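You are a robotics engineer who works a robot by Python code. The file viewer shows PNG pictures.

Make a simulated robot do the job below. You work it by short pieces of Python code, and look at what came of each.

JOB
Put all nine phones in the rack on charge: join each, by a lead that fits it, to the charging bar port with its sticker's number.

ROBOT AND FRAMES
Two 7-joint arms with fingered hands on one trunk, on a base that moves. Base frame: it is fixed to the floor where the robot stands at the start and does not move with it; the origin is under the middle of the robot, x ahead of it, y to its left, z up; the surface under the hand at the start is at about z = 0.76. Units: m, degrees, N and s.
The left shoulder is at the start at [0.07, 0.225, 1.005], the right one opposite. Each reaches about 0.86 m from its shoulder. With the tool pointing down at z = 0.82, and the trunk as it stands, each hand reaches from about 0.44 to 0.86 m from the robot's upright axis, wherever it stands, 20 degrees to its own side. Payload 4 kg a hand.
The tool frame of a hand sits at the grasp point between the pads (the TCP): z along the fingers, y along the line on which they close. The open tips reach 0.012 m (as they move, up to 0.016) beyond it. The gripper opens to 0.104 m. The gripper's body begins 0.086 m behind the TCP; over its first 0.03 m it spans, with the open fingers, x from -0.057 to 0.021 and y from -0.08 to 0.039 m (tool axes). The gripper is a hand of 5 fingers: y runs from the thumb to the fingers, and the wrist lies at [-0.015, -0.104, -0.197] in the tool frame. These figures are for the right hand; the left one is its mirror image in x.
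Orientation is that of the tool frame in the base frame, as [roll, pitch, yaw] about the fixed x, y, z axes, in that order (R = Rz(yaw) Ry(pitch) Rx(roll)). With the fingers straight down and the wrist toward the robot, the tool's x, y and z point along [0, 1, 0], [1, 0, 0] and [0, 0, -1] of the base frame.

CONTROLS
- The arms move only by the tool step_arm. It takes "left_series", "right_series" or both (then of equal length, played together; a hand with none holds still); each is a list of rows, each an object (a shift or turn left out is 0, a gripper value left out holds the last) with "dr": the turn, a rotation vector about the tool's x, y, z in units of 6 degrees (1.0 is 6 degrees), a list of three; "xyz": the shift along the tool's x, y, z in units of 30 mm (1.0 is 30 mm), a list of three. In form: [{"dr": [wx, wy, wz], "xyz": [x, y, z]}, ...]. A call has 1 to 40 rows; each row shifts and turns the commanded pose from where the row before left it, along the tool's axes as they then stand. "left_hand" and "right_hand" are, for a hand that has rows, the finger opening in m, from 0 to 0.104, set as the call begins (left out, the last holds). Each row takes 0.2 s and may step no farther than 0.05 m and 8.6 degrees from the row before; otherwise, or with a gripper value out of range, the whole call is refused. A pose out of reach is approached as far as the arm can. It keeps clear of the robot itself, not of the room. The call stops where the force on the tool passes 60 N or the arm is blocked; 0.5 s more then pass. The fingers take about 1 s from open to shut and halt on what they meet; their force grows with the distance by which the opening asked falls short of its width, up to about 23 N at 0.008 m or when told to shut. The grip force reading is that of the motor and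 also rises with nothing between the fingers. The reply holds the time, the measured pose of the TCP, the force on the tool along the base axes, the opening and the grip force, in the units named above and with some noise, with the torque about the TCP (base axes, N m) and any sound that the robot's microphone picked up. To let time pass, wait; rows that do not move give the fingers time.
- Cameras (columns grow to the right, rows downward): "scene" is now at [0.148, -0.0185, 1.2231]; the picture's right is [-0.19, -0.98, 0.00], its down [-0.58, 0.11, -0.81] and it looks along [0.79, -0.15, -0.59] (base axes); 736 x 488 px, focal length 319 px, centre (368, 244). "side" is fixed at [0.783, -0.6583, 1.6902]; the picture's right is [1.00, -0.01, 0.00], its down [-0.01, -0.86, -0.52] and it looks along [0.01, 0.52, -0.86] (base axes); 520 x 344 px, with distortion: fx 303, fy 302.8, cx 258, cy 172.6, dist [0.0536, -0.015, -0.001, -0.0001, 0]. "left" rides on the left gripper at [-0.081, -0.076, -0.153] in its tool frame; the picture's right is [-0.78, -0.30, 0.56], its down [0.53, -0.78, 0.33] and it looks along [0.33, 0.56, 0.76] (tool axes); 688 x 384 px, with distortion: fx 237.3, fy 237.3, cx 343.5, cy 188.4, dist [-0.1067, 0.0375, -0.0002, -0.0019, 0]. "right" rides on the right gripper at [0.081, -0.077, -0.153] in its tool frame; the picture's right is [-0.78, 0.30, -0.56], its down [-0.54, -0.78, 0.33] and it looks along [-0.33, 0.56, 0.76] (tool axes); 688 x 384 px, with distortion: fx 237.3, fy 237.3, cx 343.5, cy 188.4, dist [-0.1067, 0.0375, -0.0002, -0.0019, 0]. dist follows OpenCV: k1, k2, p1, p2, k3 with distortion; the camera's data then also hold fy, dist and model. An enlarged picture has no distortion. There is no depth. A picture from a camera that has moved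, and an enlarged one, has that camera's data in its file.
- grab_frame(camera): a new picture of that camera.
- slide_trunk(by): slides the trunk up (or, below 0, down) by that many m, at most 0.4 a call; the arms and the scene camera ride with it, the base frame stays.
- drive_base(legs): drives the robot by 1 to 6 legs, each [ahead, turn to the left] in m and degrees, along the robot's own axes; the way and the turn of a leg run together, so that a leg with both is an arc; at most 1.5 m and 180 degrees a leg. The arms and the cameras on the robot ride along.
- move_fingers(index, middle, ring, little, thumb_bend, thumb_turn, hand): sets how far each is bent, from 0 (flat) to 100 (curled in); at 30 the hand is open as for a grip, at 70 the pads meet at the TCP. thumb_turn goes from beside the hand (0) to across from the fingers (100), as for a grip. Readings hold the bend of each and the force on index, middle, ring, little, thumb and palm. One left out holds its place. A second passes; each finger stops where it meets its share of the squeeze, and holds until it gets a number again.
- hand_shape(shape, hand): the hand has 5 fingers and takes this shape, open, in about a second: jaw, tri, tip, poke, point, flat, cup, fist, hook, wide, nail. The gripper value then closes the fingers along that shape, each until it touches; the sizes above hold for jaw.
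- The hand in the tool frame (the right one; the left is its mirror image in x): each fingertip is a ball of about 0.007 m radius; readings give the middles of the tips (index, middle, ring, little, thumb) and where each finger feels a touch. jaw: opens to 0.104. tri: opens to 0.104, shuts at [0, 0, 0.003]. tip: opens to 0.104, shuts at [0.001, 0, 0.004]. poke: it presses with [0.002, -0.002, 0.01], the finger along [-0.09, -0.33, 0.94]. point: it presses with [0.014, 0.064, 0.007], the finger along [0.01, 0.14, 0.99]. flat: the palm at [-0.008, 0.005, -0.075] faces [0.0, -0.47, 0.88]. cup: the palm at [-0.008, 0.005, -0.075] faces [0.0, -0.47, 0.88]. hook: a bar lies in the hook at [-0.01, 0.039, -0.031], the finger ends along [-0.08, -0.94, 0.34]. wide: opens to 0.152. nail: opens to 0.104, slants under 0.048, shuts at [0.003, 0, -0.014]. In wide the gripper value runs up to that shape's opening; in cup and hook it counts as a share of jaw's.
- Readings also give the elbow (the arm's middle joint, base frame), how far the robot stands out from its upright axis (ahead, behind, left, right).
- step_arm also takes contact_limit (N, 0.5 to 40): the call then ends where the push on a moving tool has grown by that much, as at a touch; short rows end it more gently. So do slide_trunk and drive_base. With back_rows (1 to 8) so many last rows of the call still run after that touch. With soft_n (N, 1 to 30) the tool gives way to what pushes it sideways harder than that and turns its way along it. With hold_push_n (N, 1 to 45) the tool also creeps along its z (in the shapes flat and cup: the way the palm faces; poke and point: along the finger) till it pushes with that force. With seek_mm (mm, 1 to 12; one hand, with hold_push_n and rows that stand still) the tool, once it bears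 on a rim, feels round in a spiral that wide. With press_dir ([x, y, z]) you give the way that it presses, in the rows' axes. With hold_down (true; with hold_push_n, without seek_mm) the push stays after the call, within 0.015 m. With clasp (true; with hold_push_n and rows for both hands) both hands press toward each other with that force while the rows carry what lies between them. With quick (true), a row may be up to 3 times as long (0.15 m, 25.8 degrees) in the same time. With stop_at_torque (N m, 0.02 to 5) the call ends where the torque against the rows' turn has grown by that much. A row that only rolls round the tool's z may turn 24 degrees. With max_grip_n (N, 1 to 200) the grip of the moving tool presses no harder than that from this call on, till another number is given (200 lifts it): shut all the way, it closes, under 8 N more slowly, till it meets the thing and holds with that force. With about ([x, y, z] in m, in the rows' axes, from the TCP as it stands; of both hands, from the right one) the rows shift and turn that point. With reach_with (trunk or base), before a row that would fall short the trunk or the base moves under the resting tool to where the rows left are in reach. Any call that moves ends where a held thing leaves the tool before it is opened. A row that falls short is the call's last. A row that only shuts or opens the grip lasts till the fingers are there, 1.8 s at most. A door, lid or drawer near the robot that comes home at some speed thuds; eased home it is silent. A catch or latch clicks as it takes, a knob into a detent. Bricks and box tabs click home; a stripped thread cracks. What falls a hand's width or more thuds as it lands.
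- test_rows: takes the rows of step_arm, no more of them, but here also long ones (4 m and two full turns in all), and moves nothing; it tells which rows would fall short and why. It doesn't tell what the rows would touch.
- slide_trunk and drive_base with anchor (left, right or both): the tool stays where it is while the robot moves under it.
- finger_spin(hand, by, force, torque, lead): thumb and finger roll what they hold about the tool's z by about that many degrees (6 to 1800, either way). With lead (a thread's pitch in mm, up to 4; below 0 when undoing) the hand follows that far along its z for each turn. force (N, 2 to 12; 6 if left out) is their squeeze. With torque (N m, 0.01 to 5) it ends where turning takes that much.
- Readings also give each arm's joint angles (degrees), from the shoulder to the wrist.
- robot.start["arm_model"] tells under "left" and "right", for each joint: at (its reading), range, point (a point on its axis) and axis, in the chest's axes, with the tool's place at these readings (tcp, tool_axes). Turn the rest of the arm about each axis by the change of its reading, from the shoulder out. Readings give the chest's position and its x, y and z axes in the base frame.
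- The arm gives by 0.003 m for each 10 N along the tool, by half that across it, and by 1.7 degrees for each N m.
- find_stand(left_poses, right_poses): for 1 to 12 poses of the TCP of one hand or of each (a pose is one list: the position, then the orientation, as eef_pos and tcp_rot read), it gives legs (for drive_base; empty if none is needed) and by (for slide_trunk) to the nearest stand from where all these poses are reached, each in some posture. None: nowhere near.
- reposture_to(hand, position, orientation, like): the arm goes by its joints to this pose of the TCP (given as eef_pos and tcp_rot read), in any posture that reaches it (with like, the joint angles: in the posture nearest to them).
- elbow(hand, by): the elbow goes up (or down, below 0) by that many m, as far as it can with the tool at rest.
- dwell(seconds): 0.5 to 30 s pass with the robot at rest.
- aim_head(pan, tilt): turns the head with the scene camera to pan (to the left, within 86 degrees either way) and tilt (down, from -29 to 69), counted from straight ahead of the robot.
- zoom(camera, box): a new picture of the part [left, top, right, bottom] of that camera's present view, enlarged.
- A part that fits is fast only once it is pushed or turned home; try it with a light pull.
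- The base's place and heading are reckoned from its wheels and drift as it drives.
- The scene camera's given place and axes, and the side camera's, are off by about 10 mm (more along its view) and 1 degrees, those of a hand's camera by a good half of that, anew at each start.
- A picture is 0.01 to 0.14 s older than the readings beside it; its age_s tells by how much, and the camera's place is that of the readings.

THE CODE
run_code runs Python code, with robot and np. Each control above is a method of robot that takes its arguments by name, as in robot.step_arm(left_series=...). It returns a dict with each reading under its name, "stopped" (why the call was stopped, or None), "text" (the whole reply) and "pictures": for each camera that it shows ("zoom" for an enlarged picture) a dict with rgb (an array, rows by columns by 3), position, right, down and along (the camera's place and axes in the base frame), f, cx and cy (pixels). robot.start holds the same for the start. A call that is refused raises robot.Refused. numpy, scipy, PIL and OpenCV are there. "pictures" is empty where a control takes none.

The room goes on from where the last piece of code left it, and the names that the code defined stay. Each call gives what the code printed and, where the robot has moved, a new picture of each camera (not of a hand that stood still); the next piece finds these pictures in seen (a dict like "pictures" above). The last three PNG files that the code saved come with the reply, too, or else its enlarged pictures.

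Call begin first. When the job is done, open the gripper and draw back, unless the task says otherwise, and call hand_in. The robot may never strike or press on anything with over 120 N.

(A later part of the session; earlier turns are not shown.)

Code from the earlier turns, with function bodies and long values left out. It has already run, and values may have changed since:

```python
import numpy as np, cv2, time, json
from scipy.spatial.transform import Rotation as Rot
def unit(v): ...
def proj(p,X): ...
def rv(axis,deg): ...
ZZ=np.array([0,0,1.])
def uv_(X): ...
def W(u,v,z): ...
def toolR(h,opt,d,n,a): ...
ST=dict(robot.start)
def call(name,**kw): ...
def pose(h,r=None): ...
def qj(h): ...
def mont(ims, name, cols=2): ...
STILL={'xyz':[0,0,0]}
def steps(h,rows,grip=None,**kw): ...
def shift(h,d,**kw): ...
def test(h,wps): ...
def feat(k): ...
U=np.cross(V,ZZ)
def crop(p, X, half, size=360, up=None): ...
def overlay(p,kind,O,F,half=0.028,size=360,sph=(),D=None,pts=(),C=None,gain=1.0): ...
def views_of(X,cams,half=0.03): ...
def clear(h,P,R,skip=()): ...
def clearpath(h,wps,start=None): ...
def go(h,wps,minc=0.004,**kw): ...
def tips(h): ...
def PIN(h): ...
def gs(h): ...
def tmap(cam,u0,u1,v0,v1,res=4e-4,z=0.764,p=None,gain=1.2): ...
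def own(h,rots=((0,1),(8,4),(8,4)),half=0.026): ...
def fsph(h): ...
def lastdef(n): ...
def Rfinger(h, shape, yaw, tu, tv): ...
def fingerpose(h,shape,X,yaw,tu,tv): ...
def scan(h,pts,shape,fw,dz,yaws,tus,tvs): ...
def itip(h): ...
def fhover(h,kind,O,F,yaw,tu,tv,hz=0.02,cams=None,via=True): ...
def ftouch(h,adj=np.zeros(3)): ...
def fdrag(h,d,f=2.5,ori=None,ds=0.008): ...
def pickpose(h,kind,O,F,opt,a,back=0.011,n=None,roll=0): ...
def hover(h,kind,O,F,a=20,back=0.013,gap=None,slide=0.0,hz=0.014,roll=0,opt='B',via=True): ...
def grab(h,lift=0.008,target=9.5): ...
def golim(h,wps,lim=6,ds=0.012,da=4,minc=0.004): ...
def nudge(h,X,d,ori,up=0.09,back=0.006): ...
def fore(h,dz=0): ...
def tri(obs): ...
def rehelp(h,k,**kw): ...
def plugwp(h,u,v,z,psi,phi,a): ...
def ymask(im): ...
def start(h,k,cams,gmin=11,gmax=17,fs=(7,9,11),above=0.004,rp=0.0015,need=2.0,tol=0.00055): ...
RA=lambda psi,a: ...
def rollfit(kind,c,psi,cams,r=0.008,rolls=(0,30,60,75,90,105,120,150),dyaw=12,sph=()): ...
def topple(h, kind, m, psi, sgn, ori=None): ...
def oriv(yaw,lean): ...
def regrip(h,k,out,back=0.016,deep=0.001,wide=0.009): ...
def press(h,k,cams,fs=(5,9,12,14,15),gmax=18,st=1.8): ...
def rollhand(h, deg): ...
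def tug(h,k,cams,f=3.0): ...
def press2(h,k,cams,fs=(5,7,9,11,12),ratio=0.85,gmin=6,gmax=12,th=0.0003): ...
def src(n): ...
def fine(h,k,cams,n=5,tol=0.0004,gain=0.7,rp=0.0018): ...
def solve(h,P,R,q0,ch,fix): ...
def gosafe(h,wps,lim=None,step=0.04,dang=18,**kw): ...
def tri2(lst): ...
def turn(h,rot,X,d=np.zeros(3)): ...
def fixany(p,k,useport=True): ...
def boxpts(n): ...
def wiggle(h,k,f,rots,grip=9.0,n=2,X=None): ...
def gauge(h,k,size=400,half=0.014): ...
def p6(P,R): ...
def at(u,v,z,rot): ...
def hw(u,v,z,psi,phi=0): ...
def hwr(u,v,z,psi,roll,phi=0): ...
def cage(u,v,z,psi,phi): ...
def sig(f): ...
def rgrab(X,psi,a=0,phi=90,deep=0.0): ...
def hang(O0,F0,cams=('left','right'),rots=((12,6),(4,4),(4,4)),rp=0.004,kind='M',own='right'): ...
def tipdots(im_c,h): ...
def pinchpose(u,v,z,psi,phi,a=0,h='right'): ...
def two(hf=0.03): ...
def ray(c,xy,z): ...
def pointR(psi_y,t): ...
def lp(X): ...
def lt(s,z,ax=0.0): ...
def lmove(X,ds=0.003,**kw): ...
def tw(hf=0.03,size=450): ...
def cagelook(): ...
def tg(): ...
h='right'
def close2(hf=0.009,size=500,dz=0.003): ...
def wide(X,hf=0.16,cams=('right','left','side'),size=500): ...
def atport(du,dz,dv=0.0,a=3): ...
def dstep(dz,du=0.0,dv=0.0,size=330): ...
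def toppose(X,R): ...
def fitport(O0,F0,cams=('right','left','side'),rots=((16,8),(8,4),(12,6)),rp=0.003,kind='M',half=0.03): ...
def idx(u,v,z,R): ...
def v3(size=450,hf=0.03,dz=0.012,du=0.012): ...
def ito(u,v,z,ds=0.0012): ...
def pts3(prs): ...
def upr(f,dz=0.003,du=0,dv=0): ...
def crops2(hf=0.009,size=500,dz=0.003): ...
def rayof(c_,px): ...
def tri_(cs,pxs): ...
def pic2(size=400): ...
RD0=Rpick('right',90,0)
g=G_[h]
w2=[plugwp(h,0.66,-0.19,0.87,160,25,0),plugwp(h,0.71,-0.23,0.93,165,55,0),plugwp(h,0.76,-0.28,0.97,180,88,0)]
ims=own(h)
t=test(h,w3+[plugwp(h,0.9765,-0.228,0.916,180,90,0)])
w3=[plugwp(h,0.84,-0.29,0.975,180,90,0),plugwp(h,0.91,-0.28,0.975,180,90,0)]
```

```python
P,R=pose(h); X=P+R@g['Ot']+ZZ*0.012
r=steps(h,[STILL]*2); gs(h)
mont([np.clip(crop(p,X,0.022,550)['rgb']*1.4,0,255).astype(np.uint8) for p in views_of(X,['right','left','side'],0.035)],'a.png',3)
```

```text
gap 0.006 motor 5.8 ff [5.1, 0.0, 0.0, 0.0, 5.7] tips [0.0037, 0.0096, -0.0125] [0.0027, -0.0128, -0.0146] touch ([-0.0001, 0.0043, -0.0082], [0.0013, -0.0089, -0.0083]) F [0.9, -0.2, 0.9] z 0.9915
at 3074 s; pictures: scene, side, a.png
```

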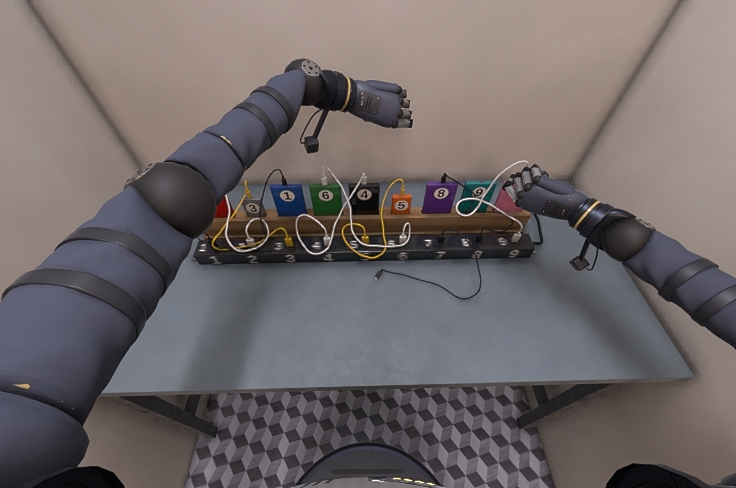

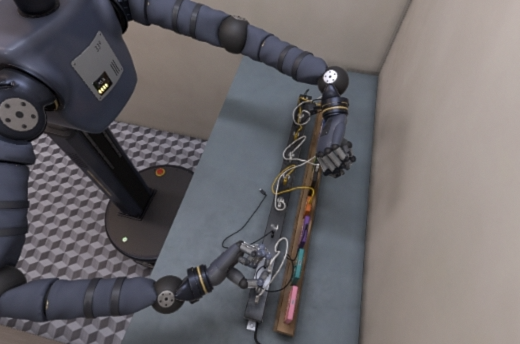

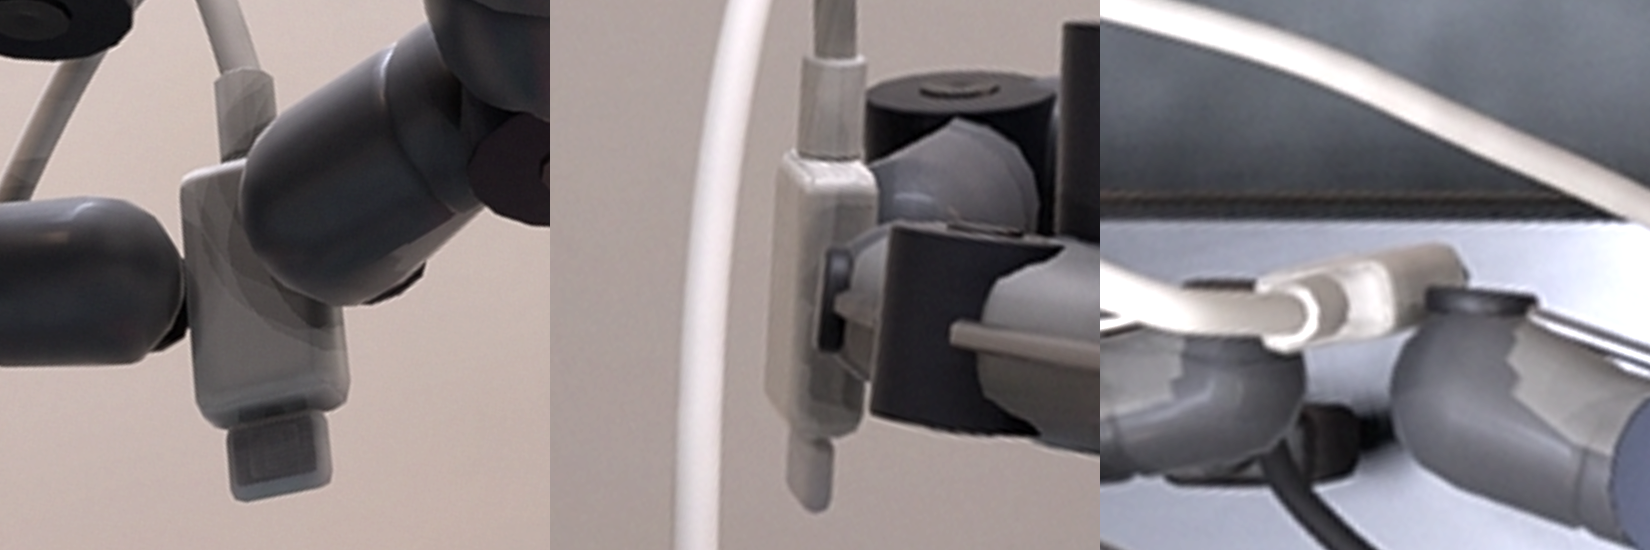

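```python
P,R=pose(h); go(h,[(P+W(-0.06,0.0,0),R),(P+W(-0.115,0.02,-0.01),R)],ds=0.008); steps(h,[STILL]*2); gs(h)
P,R=pose(h); X=P+R@g['Ot']+ZZ*0.012; print(uv_(X))
mont([np.clip(crop(p,X,0.022,400)['rgb']*1.4,0,255).astype(np.uint8) for p in views_of(X,['right','side'],0.035)]+wide(W(0.84,-0.24,0.93),0.12,cams=('scene','side'),size=400),'a.png',4)
```

```text
gap 0.006 motor 5.4 ff [4.9, 0.0, 0.0, 0.0, 4.7] tips [0.002, 0.0088, -0.0125] [0.0027, -0.0128, -0.0146] touch ([-0.0004, 0.0035, -0.0084], [0.0003, -0.0079, -0.0074]) F [-1.0, -0.7, -1.0] z 0.9834
[ 0.7972 -0.2618  0.9787]
at 3078 s; pictures: scene, right, side, a.png
```

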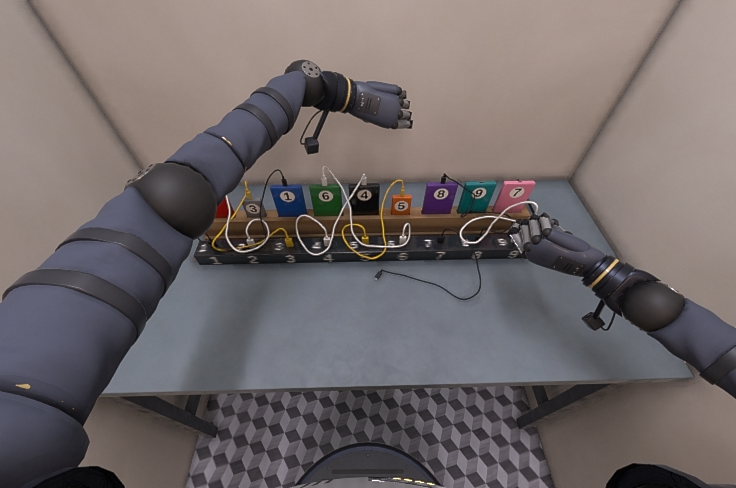

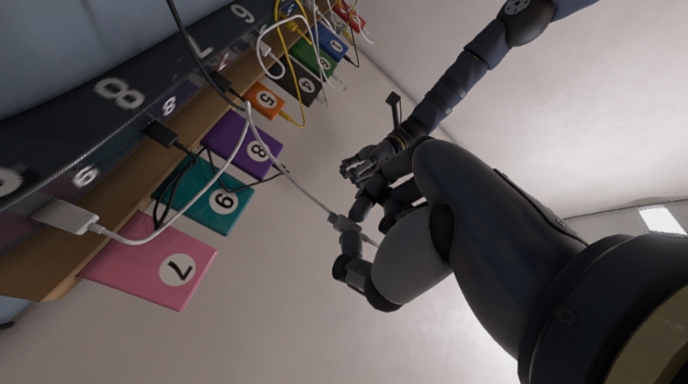

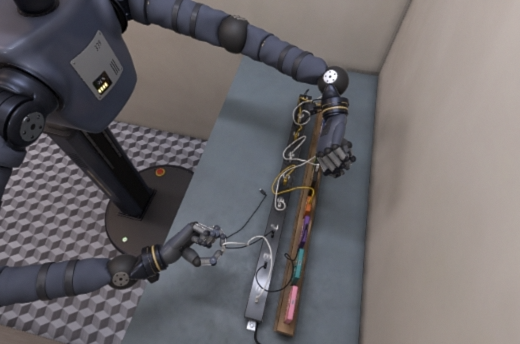

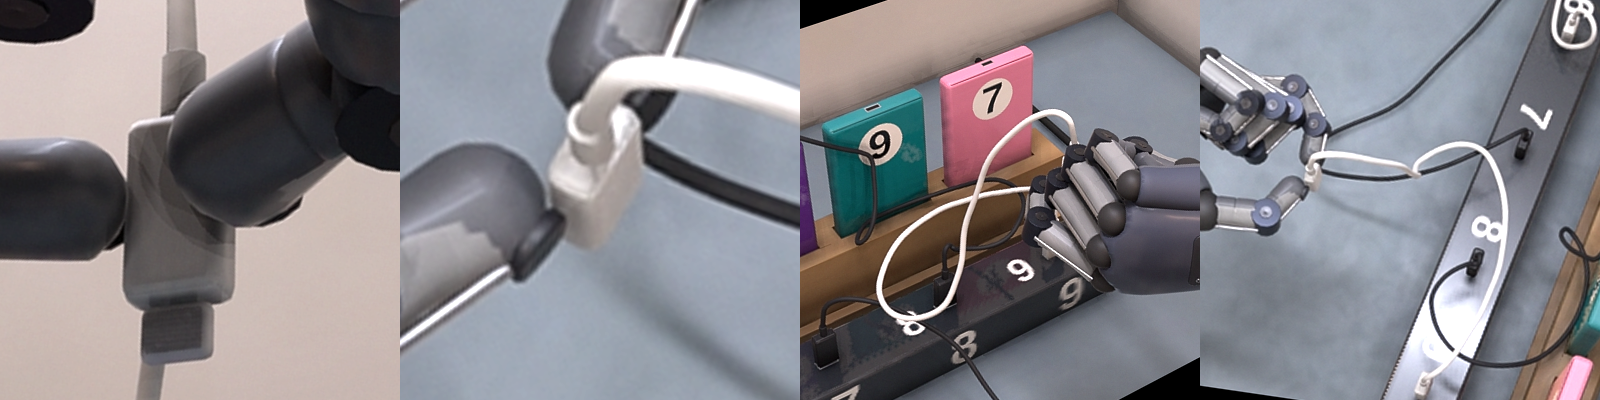

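```python
def Rzy(z,y):
    z=unit(np.array(z,float)); y=unit(np.array(y,float)-z*np.dot(y,z)); return np.stack([np.cross(y,z),y,z],1)
Xc=W(0.82,-0.25,1.02)
for nm,Rl in (('L1',Rzy(W(0.25,-0.97,0),ZZ)),('L1t',Rzy(W(0.25,-0.93,-0.26),ZZ)),('L2',Rzy(W(0.25,-0.97,0),-ZZ))):
    P0,R0=pose('left')
    t=test('left',[(W(0.85,0.0,1.10),R0),(W(0.78,-0.10,1.08),Rl),(Xc,Rl)]); print(nm,t[:400],clear('left',Xc,Rl))
print(qj('left'),qj('right'))
for roll in (15,25,35):
    Rr=rv(U,roll)@RD0
    for n_ in (9,7):
        Pp=feat(('p',n_))[0]+ZZ*0.02
        f=call('find_stand',right_poses=[list(Pp)+list(Rot.from_matrix(Rr).as_euler('xyz',degrees=True))]) if False else None
        t=test('right',[(W(0.85,-0.28,1.03),RD0),(Pp+ZZ*0.03,Rr),(Pp-ZZ*0.008,Rr)]); print(roll,n_,t[:60].replace('\n',' '),clear('right',Pp-ZZ*0.008,Rr))
X=W(0.815,-0.25,1.0)
cs=[crop(p,X,0.06,600) for p in views_of(X,['right','scene','side'],0.08)]
mont([np.clip(c_['rgb']*1.3,0,255).astype(np.uint8) for c_ in cs],'a.png',3)
```

```text
L1 left hand would fall short: row 12 (row 12: the arm would meet the robot's body; short by 0.038 m and 0.0 degrees; another posture of the arm reaches the last pose; with reach_with the robot looks for a place from which the rows are in reach)
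left fingertips at the last pose, as now bent (base frame): [[0.73, -0.428, 1.03], [0.742, -0.394, 1.016], [0.758, -0.385, 1.013], [0.769, -0.379, 1.012], [0 (0.0967, 'wrist', 'bar')
L1t every row is in reach
left fingertips at the last pose, as now bent (base frame): [[0.73, -0.432, 1.033], [0.742, -0.395, 1.029], [0.758, -0.385, 1.028], [0.769, -0.379, 1.029], [0.73, -0.424, 1.014]] (0.1478, 'wrist', 'bar')
L2 every row is in reach
left fingertips at the last pose, as now bent (base frame): [[0.736, -0.428, 1.01], [0.724, -0.394, 1.024], [0.708, -0.385, 1.027], [0.697, -0.379, 1.028], [0.736, -0.426, 1.031]] (0.1585, 'pip_i', 'ph9')
[  78.     3.9  -63.8   34.4  118.2  -52.1 -135.1] [-14.5  65.8  -8.9 113.2   9.1  17.1 -42.1]
15 9 every row is in reach right fingertips at the last pose, as  (0.0313, 'dip_m', 'ph9')
15 7 every row is in reach right fingertips at the last pose, as  (0.0313, 'dip_m', 'ph7')
25 9 every row is in reach right fingertips at the last pose, as  (0.0278, 'dip_m', 'ph9')
25 7 every row is in reach right fingertips at the last pose, as  (0.0278, 'dip_m', 'ph7')
35 9 every row is in reach right fingertips at the last pose, as  (0.0193, 'dip_l', 'ph7')
35 7 every row is in reach right fingertips at the last pose, as  (0.0217, 'dip_r', 'ph7')
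at 3078 s; pictures: scene, side, a.png
```

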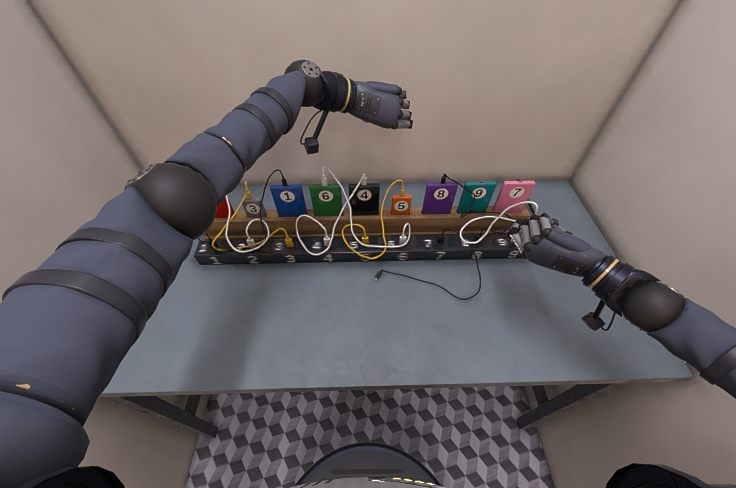

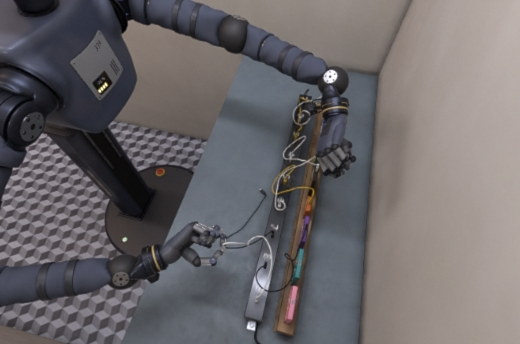

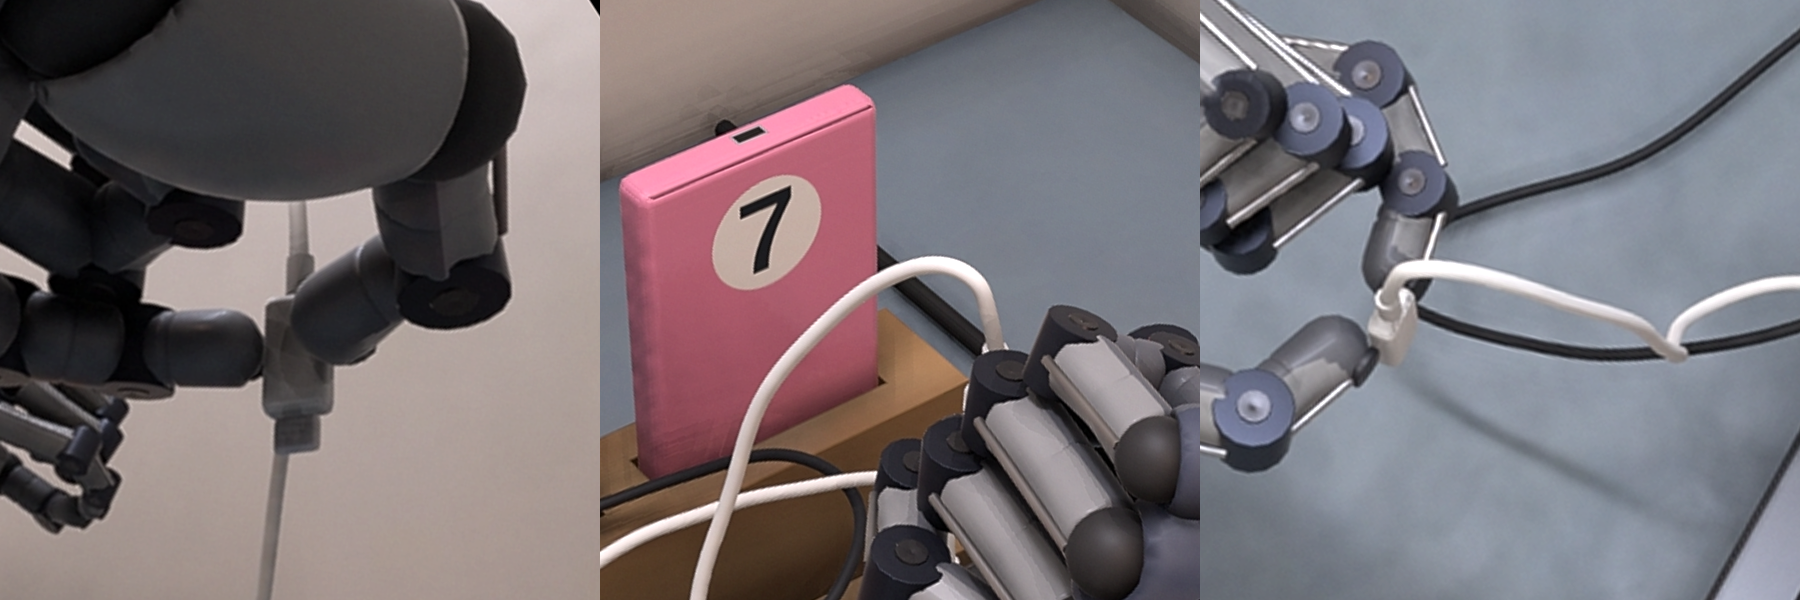

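```python
P0,R0=pose('left'); Rl=Rzy(W(0.22,-0.94,-0.26),ZZ)
gosafe('left',[(W(0.88,0.0,1.10),R0)])
call('hand_shape',shape='tip',hand='left'); steps('left',[STILL]*5,grip=0.018)
gosafe('left',[(W(0.80,-0.08,1.08),Rl),(Xc-Rl[:,2]*0.08,Rl)])
X=W(0.815,-0.25,1.005)
cs=[crop(p,X,0.06,500) for p in views_of(X,['left','scene','side'],0.08)]
mont([np.clip(c_['rgb']*1.3,0,255).astype(np.uint8) for c_ in cs],'a.png',3); gs(h)
```

```text
wp [ 0.8799 -0.0018  1.0989] elbow [0.6371 0.4374 1.1681] [ 80.  33. -76.  96. 100. -34. -89.] (0.1783, 'forearm0.0', 'wallL')
wp [ 0.8001 -0.0816  1.0803] elbow [0.5521 0.3443 0.9533] [ 36.  15. -45.  92. 140. -28. -93.] (0.1329, 'forearm0.0', 'table')
wp [ 0.802  -0.175   1.0408] elbow [0.5484 0.2591 0.9441] [  35.   -0.  -46.   78.  136.  -30. -103.] (0.1238, 'forearm0.0', 'table')
gap 0.006 motor 6.0 ff [5.0, 0.1, 0.1, 0.0, 5.7] tips [0.0046, 0.0083, -0.0125] [0.0034, -0.0142, -0.014] touch ([0.0001, 0.0044, -0.0075], [0.001, -0.0092, -0.0072]) F [-0.1, 0.7, 0.5] z 0.9821
at 3095 s; pictures: scene, left, side, a.png
```

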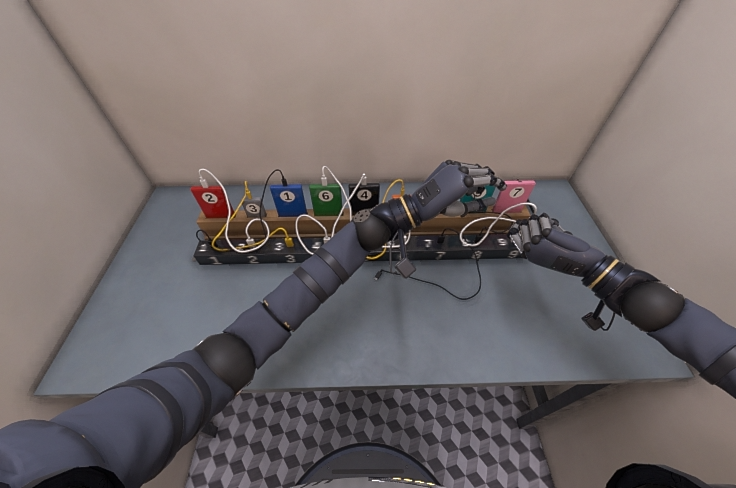

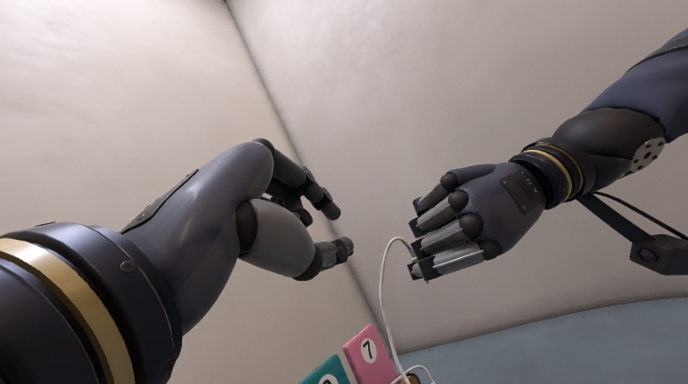

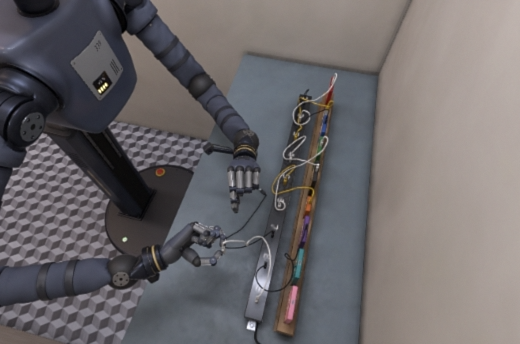

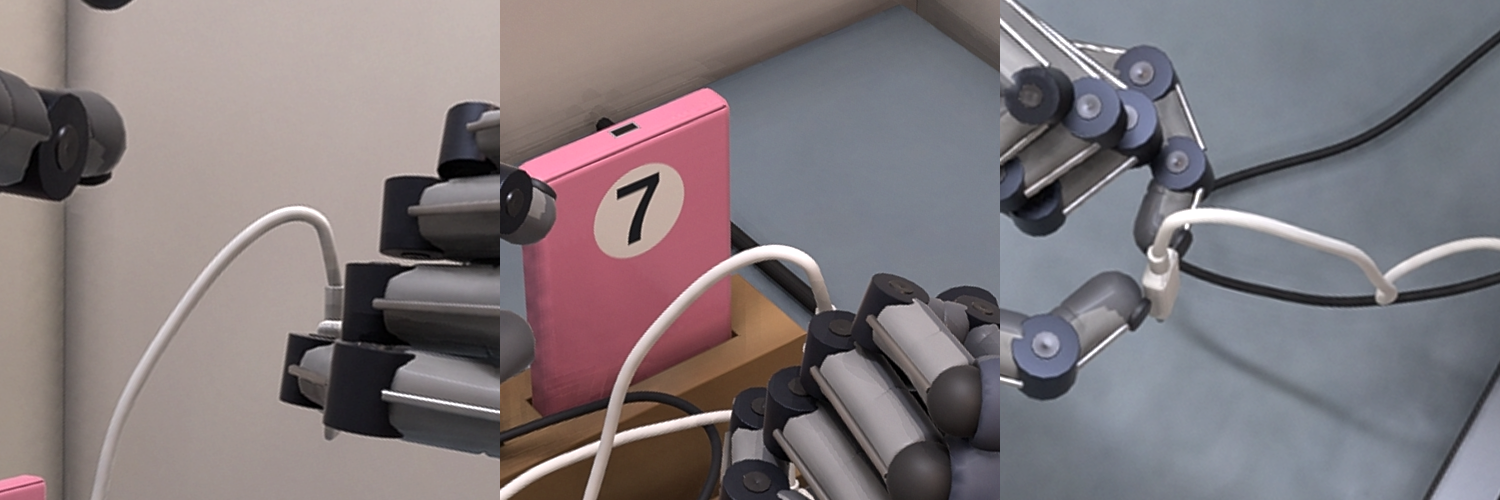

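```python
def poly(pts,n=60):
    pts=np.array(pts,float); s=np.r_[0,np.cumsum(np.linalg.norm(np.diff(pts,axis=0),axis=1))]; t=np.linspace(0,s[-1],n)
    return np.stack([np.interp(t,s,pts[:,0]),np.interp(t,s,pts[:,1])],1)
sp=poly([(158,258),(172,228),(200,215),(260,222),(320,243),(365,262),(385,292)],200)
for px in [(333,287),(298,212),(250,235),(215,268),(185,308),(160,345),(120,415)]:
    best=min(((sum(tri_([cs[0],cs[2]],[px,q])[1]),tuple(q)) for q in sp))
    X_,e=tri_([cs[0],cs[2]],[px,best[1]]); print(px,np.round(best[1]),np.round(uv_(X_),4),e,'scene',np.round(proj(cs[1],X_)))
P,R=pose(h); print('pinch',uv_(P+R@PIN(h)),'O',uv_(P+R@g['Ot']))
print(np.array(ST['left_fingertips'])[[0,4]])
mont([np.zeros((20,20,3),np.uint8)],'a.png',1)
```

```text
(333, 287) [170. 233.] [ 0.7944 -0.2533  0.9962] [0.02, 0.02] scene [312. 317.]
(298, 212) [202. 215.] [ 0.8022 -0.2506  1.0138] [0.01, 0.01] scene [284. 247.]
(250, 235) [249. 221.] [ 0.8118 -0.2446  1.0084] [0.04, 0.04] scene [240. 254.]
(215, 268) [282. 230.] [ 0.8186 -0.2404  1.0007] [0.08, 0.08] scene [209. 271.]
(185, 308) [311. 240.] [ 0.8245 -0.2364  0.9913] [0.02, 0.02] scene [182. 295.]
(160, 345) [334. 249.] [ 0.8293 -0.2331  0.9827] [0.02, 0.02] scene [160. 317.]
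(120, 415) [368. 267.] [ 0.837  -0.228   0.9665] [0.01, 0.01] scene [127. 359.]
pinch [ 0.7886 -0.257   0.9796] O [ 0.7968 -0.2617  0.9654]
[[-0.0005  0.0151  0.0037]
 [-0.0014 -0.0174  0.0031]]
at 3095 s; pictures: a.png
```

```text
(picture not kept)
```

```python
Xp=W(0.832,-0.231,0.977); Rl=Rzy(W(0.15,-0.97,-0.2),W(0.89,0.045,0.45))
def lpose(X,R): return X-R@np.array([-0.001,-0.001,0.0025]),R
wl=[lpose(Xp-Rl[:,2]*0.07+ZZ*0.02,Rl),lpose(Xp-Rl[:,2]*0.025,Rl)]
print(test('left',wl+[lpose(Xp,Rl)])[:200])
gosafe('left',wl,ds=0.012); steps('left',[STILL]*2)
X=W(0.82,-0.235,0.985)
cs=[crop(p,X,0.05,500) for p in views_of(X,['left','right','side'],0.07)]
ims=[]
for c_ in cs:
    im=np.clip(c_['rgb']*1.3,0,255).astype(np.uint8).copy(); Pl,Rl_=pose('left'); tm=tips('left')[[0,4]].mean(0)
    for d_,col in ((0,(255,0,0)),(0.0125,(255,255,0)),(0.025,(0,255,0))):
        q=proj(c_,tm+Rl_[:,2]*d_); cv2.circle(im,(int(q[0]),int(q[1])),3,col,-1)
    ims.append(im)
mont(ims,'a.png',3); gs(h)
```

```text
every row is in reach
left fingertips at the last pose, as now bent (base frame): [[0.766, -0.431, 0.984], [0.759, -0.377, 0.977], [0.764, -0.366, 0.963], [0.77, -0.359, 0.954], [0.738, -0.424, 0.97]]
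wp [ 0.8226 -0.1608  1.0095] elbow [0.5548 0.3    0.9473] [ 37.   7. -61.  90. 143.  15. -49.] (0.1252, 'forearm0.0', 'table')
wp [ 0.8284 -0.2035  0.9833] elbow [0.5429 0.2461 0.9393] [ 34.  -2. -58.  78. 125.  10. -38.] (0.1136, 'pip_l', 'ph8')
gap 0.0072 motor 6.3 ff [5.5, 0.1, 0.1, 0.0, 5.4] tips [0.0031, 0.0101, -0.013] [0.0038, -0.0131, -0.0151] touch ([-0.0001, 0.0057, -0.0083], [-0.0013, -0.0067, -0.0075]) F [-0.3, 0.9, 0.5] z 0.9822
at 3103 s; pictures: scene, left, side, a.png
```

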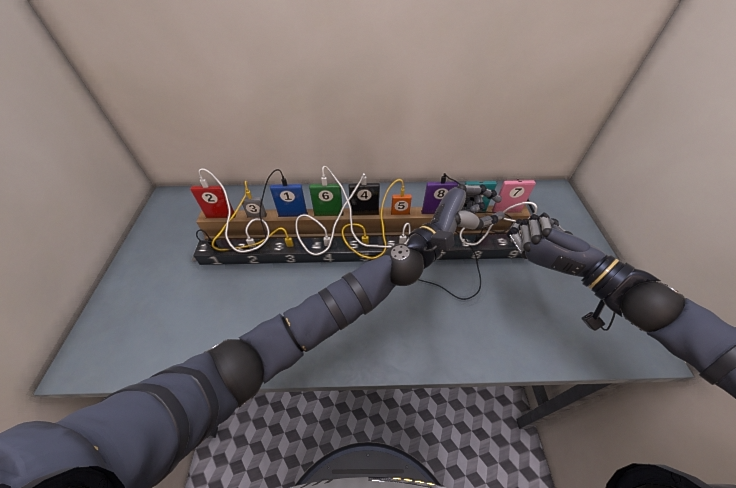

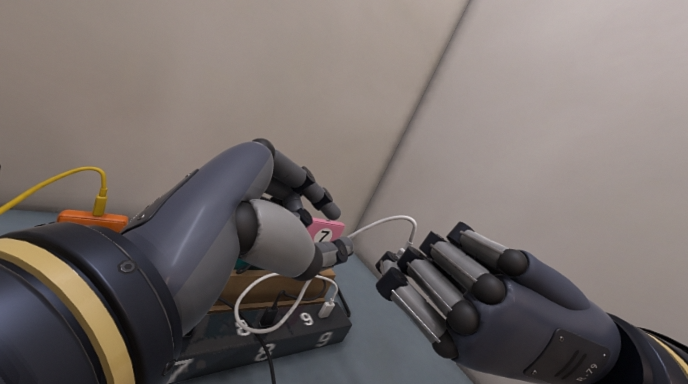

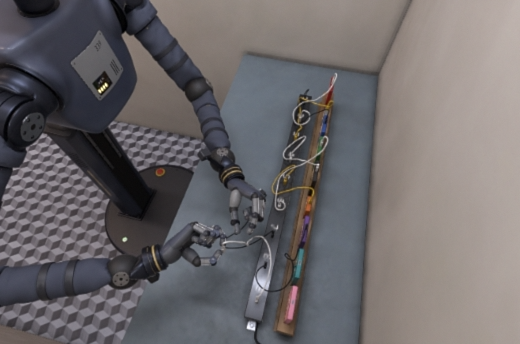

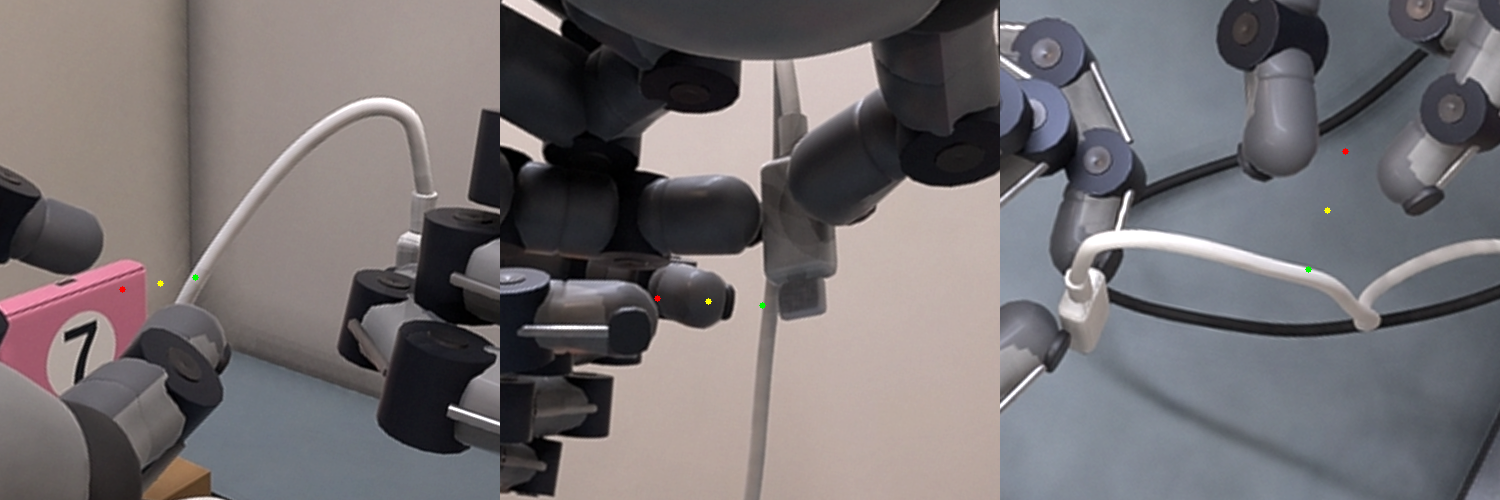

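```python
shift('left',Rl[:,2]*0.027,ds=0.005); steps('left',[STILL]*2)
def three(X,hf=0.035,size=420,cams=('left','right','side')): return [np.clip(crop(p,X,hf,size)['rgb']*1.3,0,255).astype(np.uint8) for p in views_of(X,list(cams),hf*1.4)]
a=three(W(0.82,-0.238,0.982))
r=steps('left',[STILL]*7,grip=0.0,max_grip_n=5); gs('left'); gs(h)
mont(a+three(W(0.82,-0.238,0.982)),'a.png',3)
```

```text
gap 0.0003 motor 4.9 ff [0.1, 0.1, 0.0, 0.0, 0.1] tips [-0.0022, 0.0046, 0.0036] [0.0005, -0.0065, 0.0039] touch None F [0.2, -0.4, 0.0] z 0.9763
gap 0.0063 motor 5.9 ff [4.8, 0.0, 0.0, 0.0, 5.6] tips [0.0037, 0.0102, -0.0145] [0.002, -0.0138, -0.0135] touch ([-0.0002, 0.0027, -0.0087], [0.0013, -0.0092, -0.0067]) F [-0.6, 0.0, 0.4] z 0.9822
at 3108 s; pictures: scene, left, side, a.png
```

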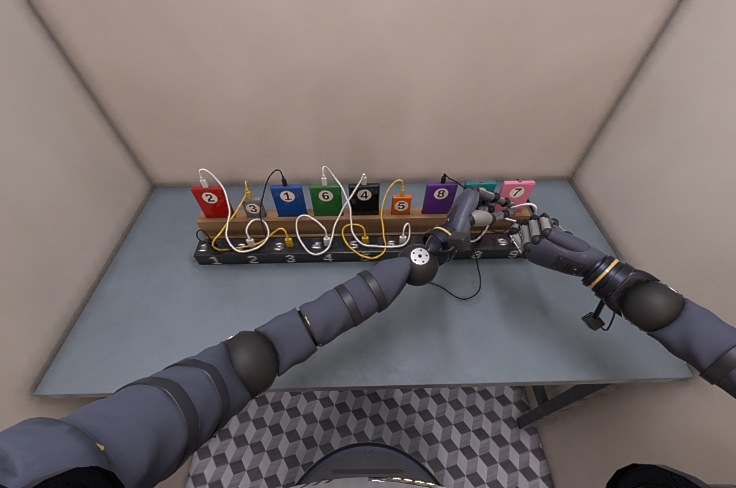

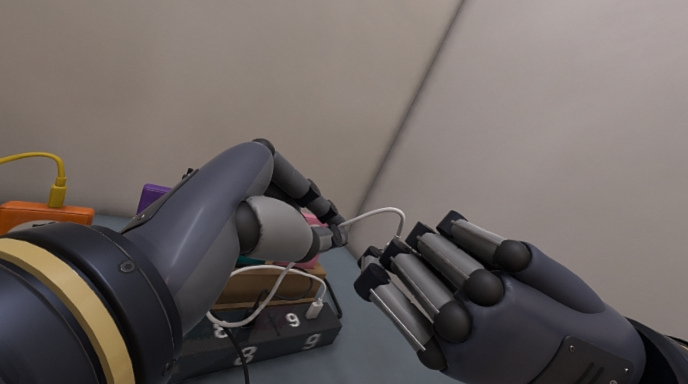

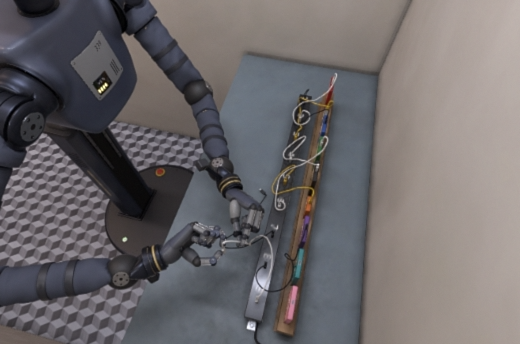

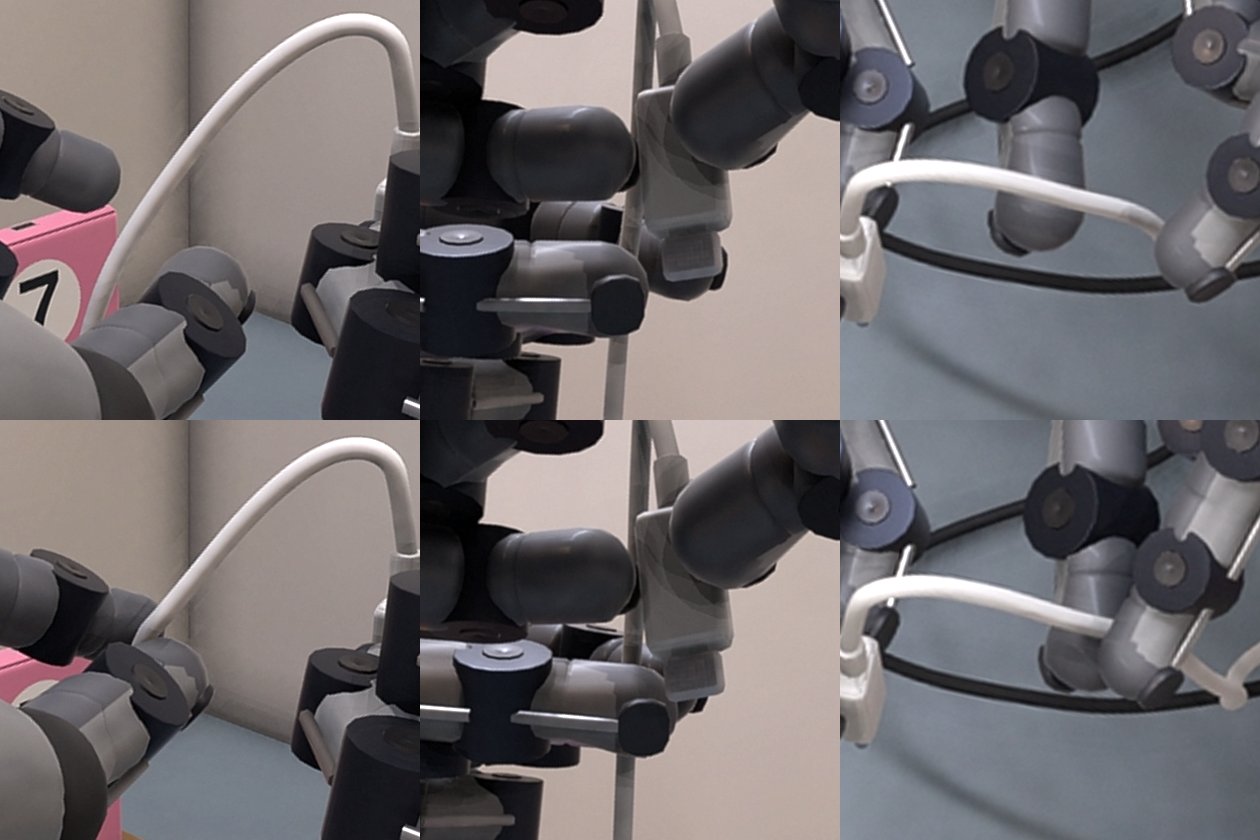

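```python
steps('left',[STILL]*4,grip=0.010); shift('left',-Rl[:,2]*0.0048,ds=0.002); steps('left',[STILL]*2)
a=three(W(0.83,-0.233,0.979),hf=0.025)
r=steps('left',[STILL]*6,grip=0.0,max_grip_n=5); gs('left'); gs(h)
mont(a+three(W(0.83,-0.233,0.979),hf=0.025),'a.png',3)
```

```text
gap 0.0 motor 5.7 ff [0.1, 0.0, 0.0, 0.0, 0.0] tips [-0.001, 0.005, 0.0041] [0.0007, -0.0023, 0.003] touch None F [1.0, -0.3, -0.3] z 0.978
gap 0.0063 motor 6.1 ff [4.8, 0.1, 0.0, 0.0, 5.1] tips [0.0045, 0.0095, -0.013] [0.0022, -0.0137, -0.0154] touch ([-0.0005, 0.0035, -0.0076], [-0.0009, -0.0082, -0.0084]) F [0.5, -0.5, -0.2] z 0.9822
at 3113 s; pictures: scene, left, side, a.png
```

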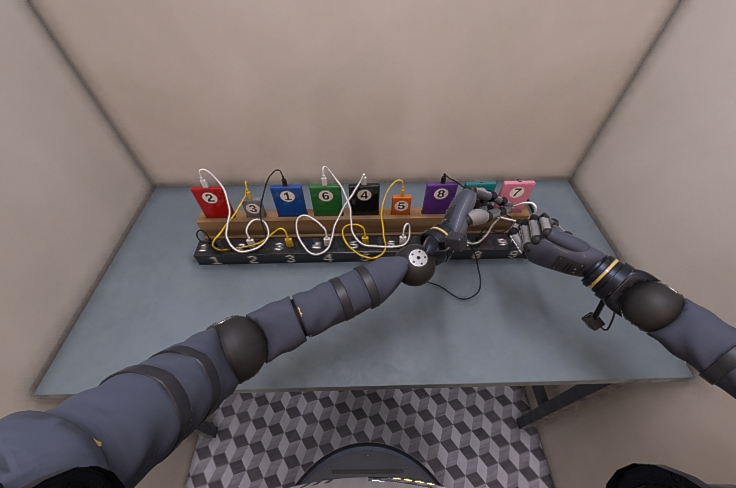

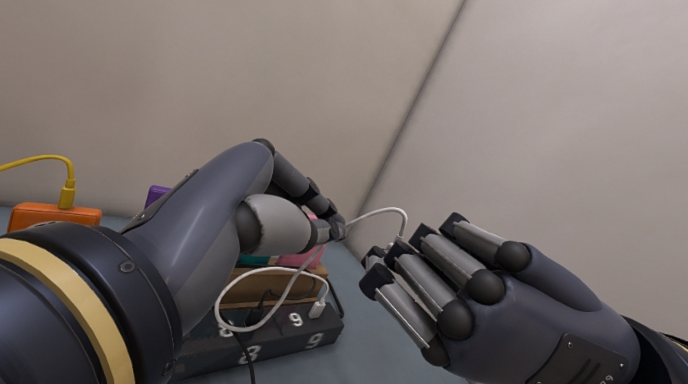

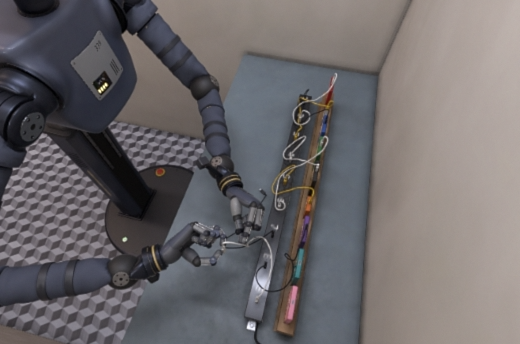

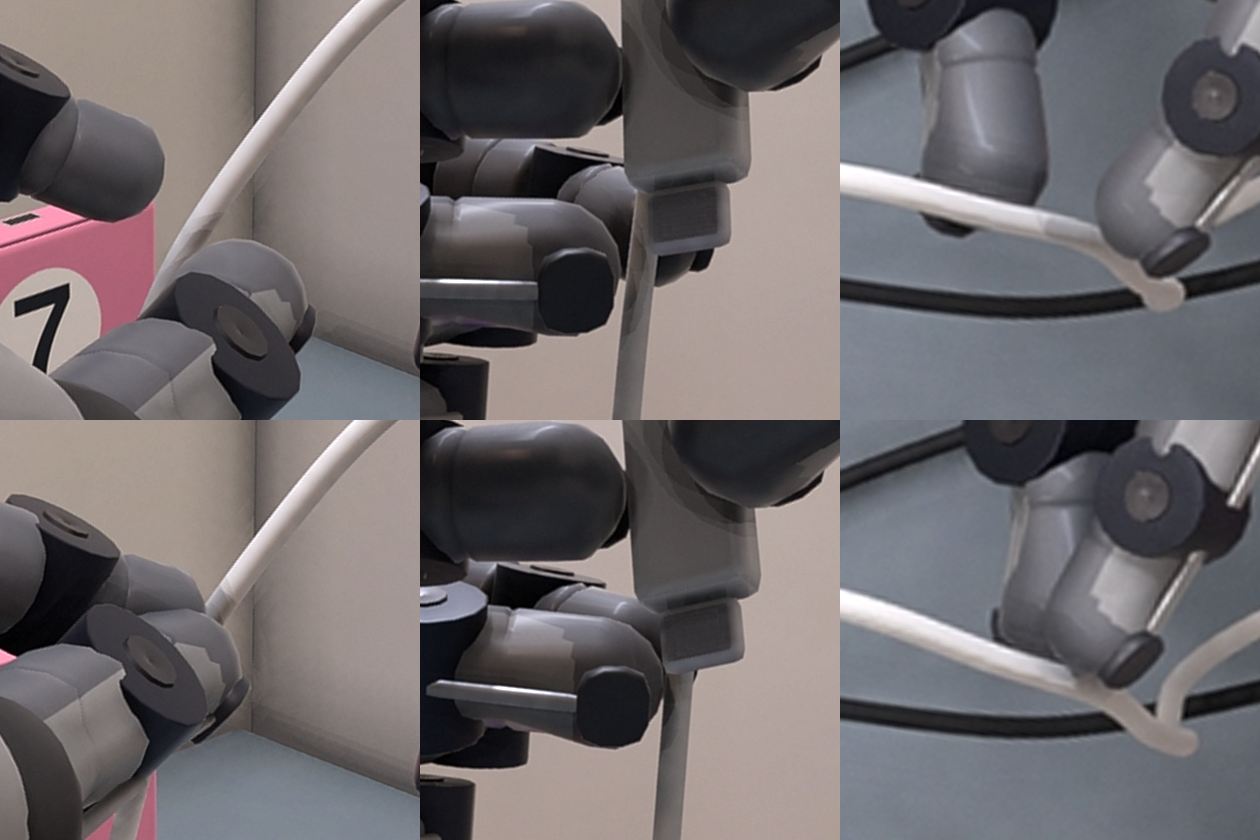

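```python
shift('left',-Rl[:,2]*0.04,ds=0.008); steps('left',[STILL]*4,grip=0.020)
P,R=pose(h); O0=P+R@g['Ot']; F0=R@g['Ft']
Rl2=Rzy(W(0.17,-0.80,0.57),W(0.98,0.2,0))
Xg=O0-F0[:,0]*0.003
wl=[lpose(W(0.80,-0.16,0.95),Rzy(W(0.16,-0.95,0.2),W(0.98,0.15,0.1))),lpose(Xg-Rl2[:,2]*0.05,Rl2)]
print(test('left',wl+[lpose(Xg,Rl2)])[:500],clearpath('left',wl))
O1,F1,vv=hang(O0,F0,cams=('right','side','left'),kind='C',rots=((16,4),(6,3),(6,3)))
print(np.round(uv_(F1[:,2]),2),np.round(uv_(F1[:,1]),2))
mont([overlay(p,'C',O1,F1,0.022,420,gain=1.3) for p in vv],'a.png',3)
```

```text
left hand would fall short: row 5, 6 (row 5: the arm would meet the robot's body; short by 0.013 m and 5.0 degrees; the last pose is in reach with the trunk moved by -0.35 m; with reach_with the robot looks for a place from which the rows are in reach)
left fingertips at the last pose, as now bent (base frame): [[0.726, -0.449, 0.97], [0.707, -0.412, 0.933], [0.704, -0.415, 0.915], [0.703, -0.415, 0.902], [0.692, -0.447, 0.969]] (0.0111, 'wrist', 'table')
hang [(84, 0.73), (62, 0.69), (0, 0)] [[0.0, -0.0], [1.2, 0.2], [0.0, 0.0]] O [ 0.7942 -0.263   0.9628] d [-0.06 -0.17 -0.98] psi n 195.2 tips in plug frame [[-16.8, -12.4, 2.5], [-14.0, 8.2, 9.5]]
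[-0.96 -0.26  0.11] [ 0.28 -0.95  0.15]
at 3116 s; pictures: scene, left, side, a.png
```

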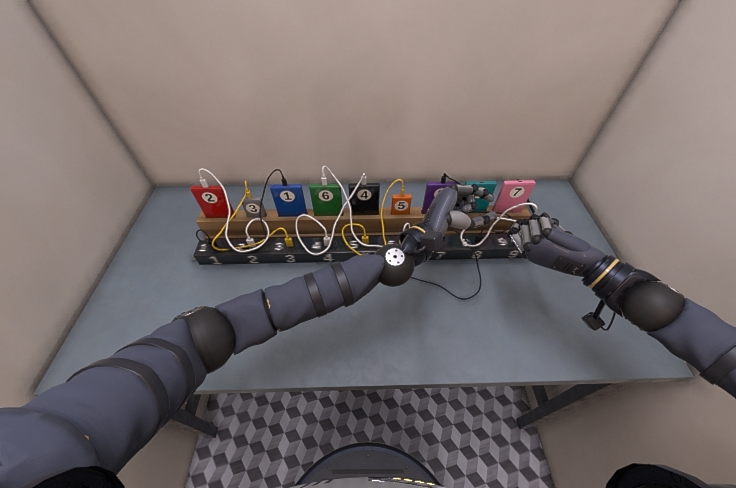

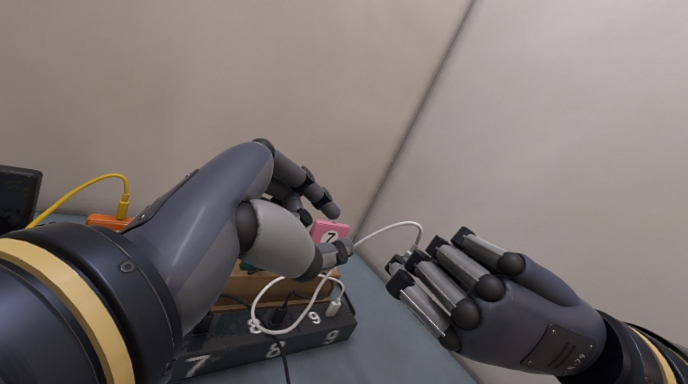

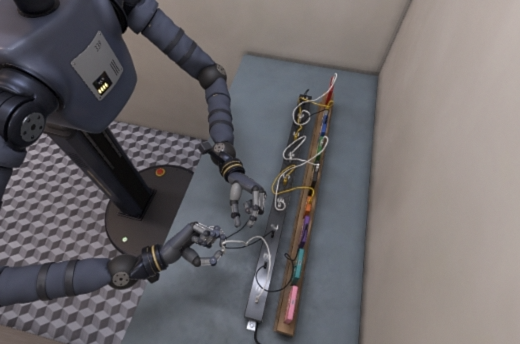

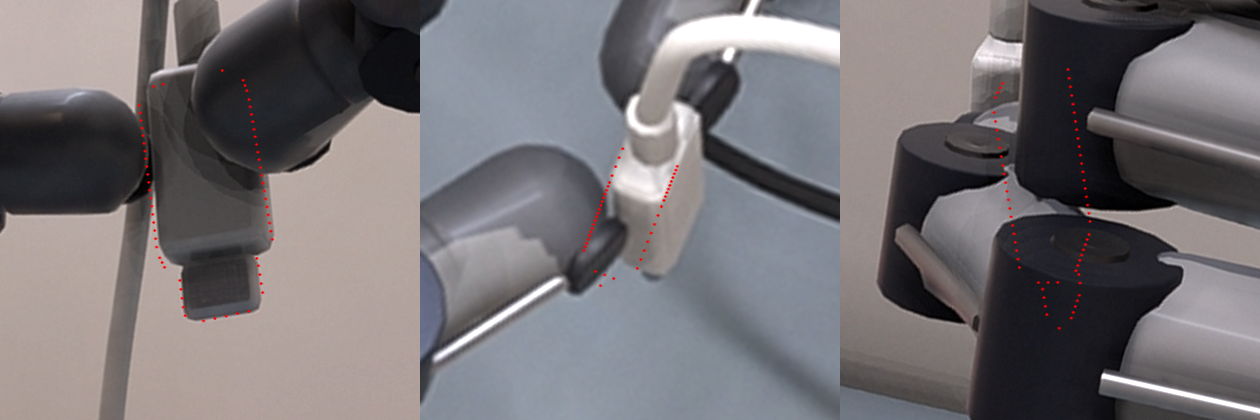

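```python
P,R=pose(h); Ot=g['Ot']
def tiltpose(X,tau,yaw=0):
    Rn=rv(ZZ,yaw)@rv(U,tau)@toolR(h,'B',-ZZ,-U,0); return X-Rn@Ot,Rn
Xh=W(0.77,-0.15,0.98)
for tau,yaw in ((65,0),(65,-15),(50,0)):
    wr=[tiltpose(W(0.785,-0.21,0.975),tau/2,yaw/2),tiltpose(Xh,tau,yaw)]
    t=test(h,wr); print(tau,yaw,t[:300].replace('\n',' '),clearpath(h,wr))
for zl in (W(0.0,-0.96,-0.28),W(0.0,-1,0),W(0,-0.94,0.34)):
    Rl3=Rzy(zl,U); wl=[lpose(Xh-Rl3[:,2]*0.15,Rl3)]
    print('L',test('left',wl)[:120].replace('\n',' '),'|',test('left',[lpose(W(0.8,-0.1,1.0),Rl),lpose(Xh,Rl3)])[:160].replace('\n',' '))
mont([np.zeros((20,20,3),np.uint8)],'a.png',1)
```

```text
65 0 every row is in reach right fingertips at the last pose, as now bent (base frame): [[0.702, -0.338, 0.997], [0.654, -0.342, 0.993], [0.644, -0.356, 0.998], [0.636, -0.366, 1.002], [0.699, -0.348, 0.977]] (0.088, 'cam', 'table')
65 -15 every row is in reach right fingertips at the last pose, as now bent (base frame): [[0.701, -0.336, 0.997], [0.654, -0.327, 0.993], [0.64, -0.338, 0.998], [0.631, -0.346, 1.002], [0.695, -0.345, 0.977]] (0.0866, 'cam', 'table')
50 0 every row is in reach right fingertips at the last pose, as now bent (base frame): [[0.703, -0.334, 0.998], [0.655, -0.338, 0.998], [0.645, -0.35, 1.007], [0.638, -0.359, 1.014], [0.699, -0.348, 0.982]] (0.0902, 'cam', 'table')
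L every row is in reach left fingertips at the last pose, as now bent (base frame): [[0.762, -0.198, 1.021], [0.755, -0.14 | every row is in reach left fingertips at the last pose, as now bent (base frame): [[0.727, -0.338, 0.98], [0.72, -0.283, 0.985], [0.72, -0.27, 0.971], [0.721, -
L every row is in reach left fingertips at the last pose, as now bent (base frame): [[0.763, -0.193, 0.98], [0.756, -0.138 | every row is in reach left fingertips at the last pose, as now bent (base frame): [[0.727, -0.338, 0.98], [0.72, -0.284, 0.971], [0.719, -0.275, 0.954], [0.719,
L every row is in reach left fingertips at the last pose, as now bent (base frame): [[0.761, -0.201, 0.929], [0.753, -0.15 | every row is in reach left fingertips at the last pose, as now bent (base frame): [[0.727, -0.338, 0.981], [0.718, -0.29, 0.955], [0.716, -0.287, 0.936], [0.716
at 3116 s; pictures: scene, side, a.png
```

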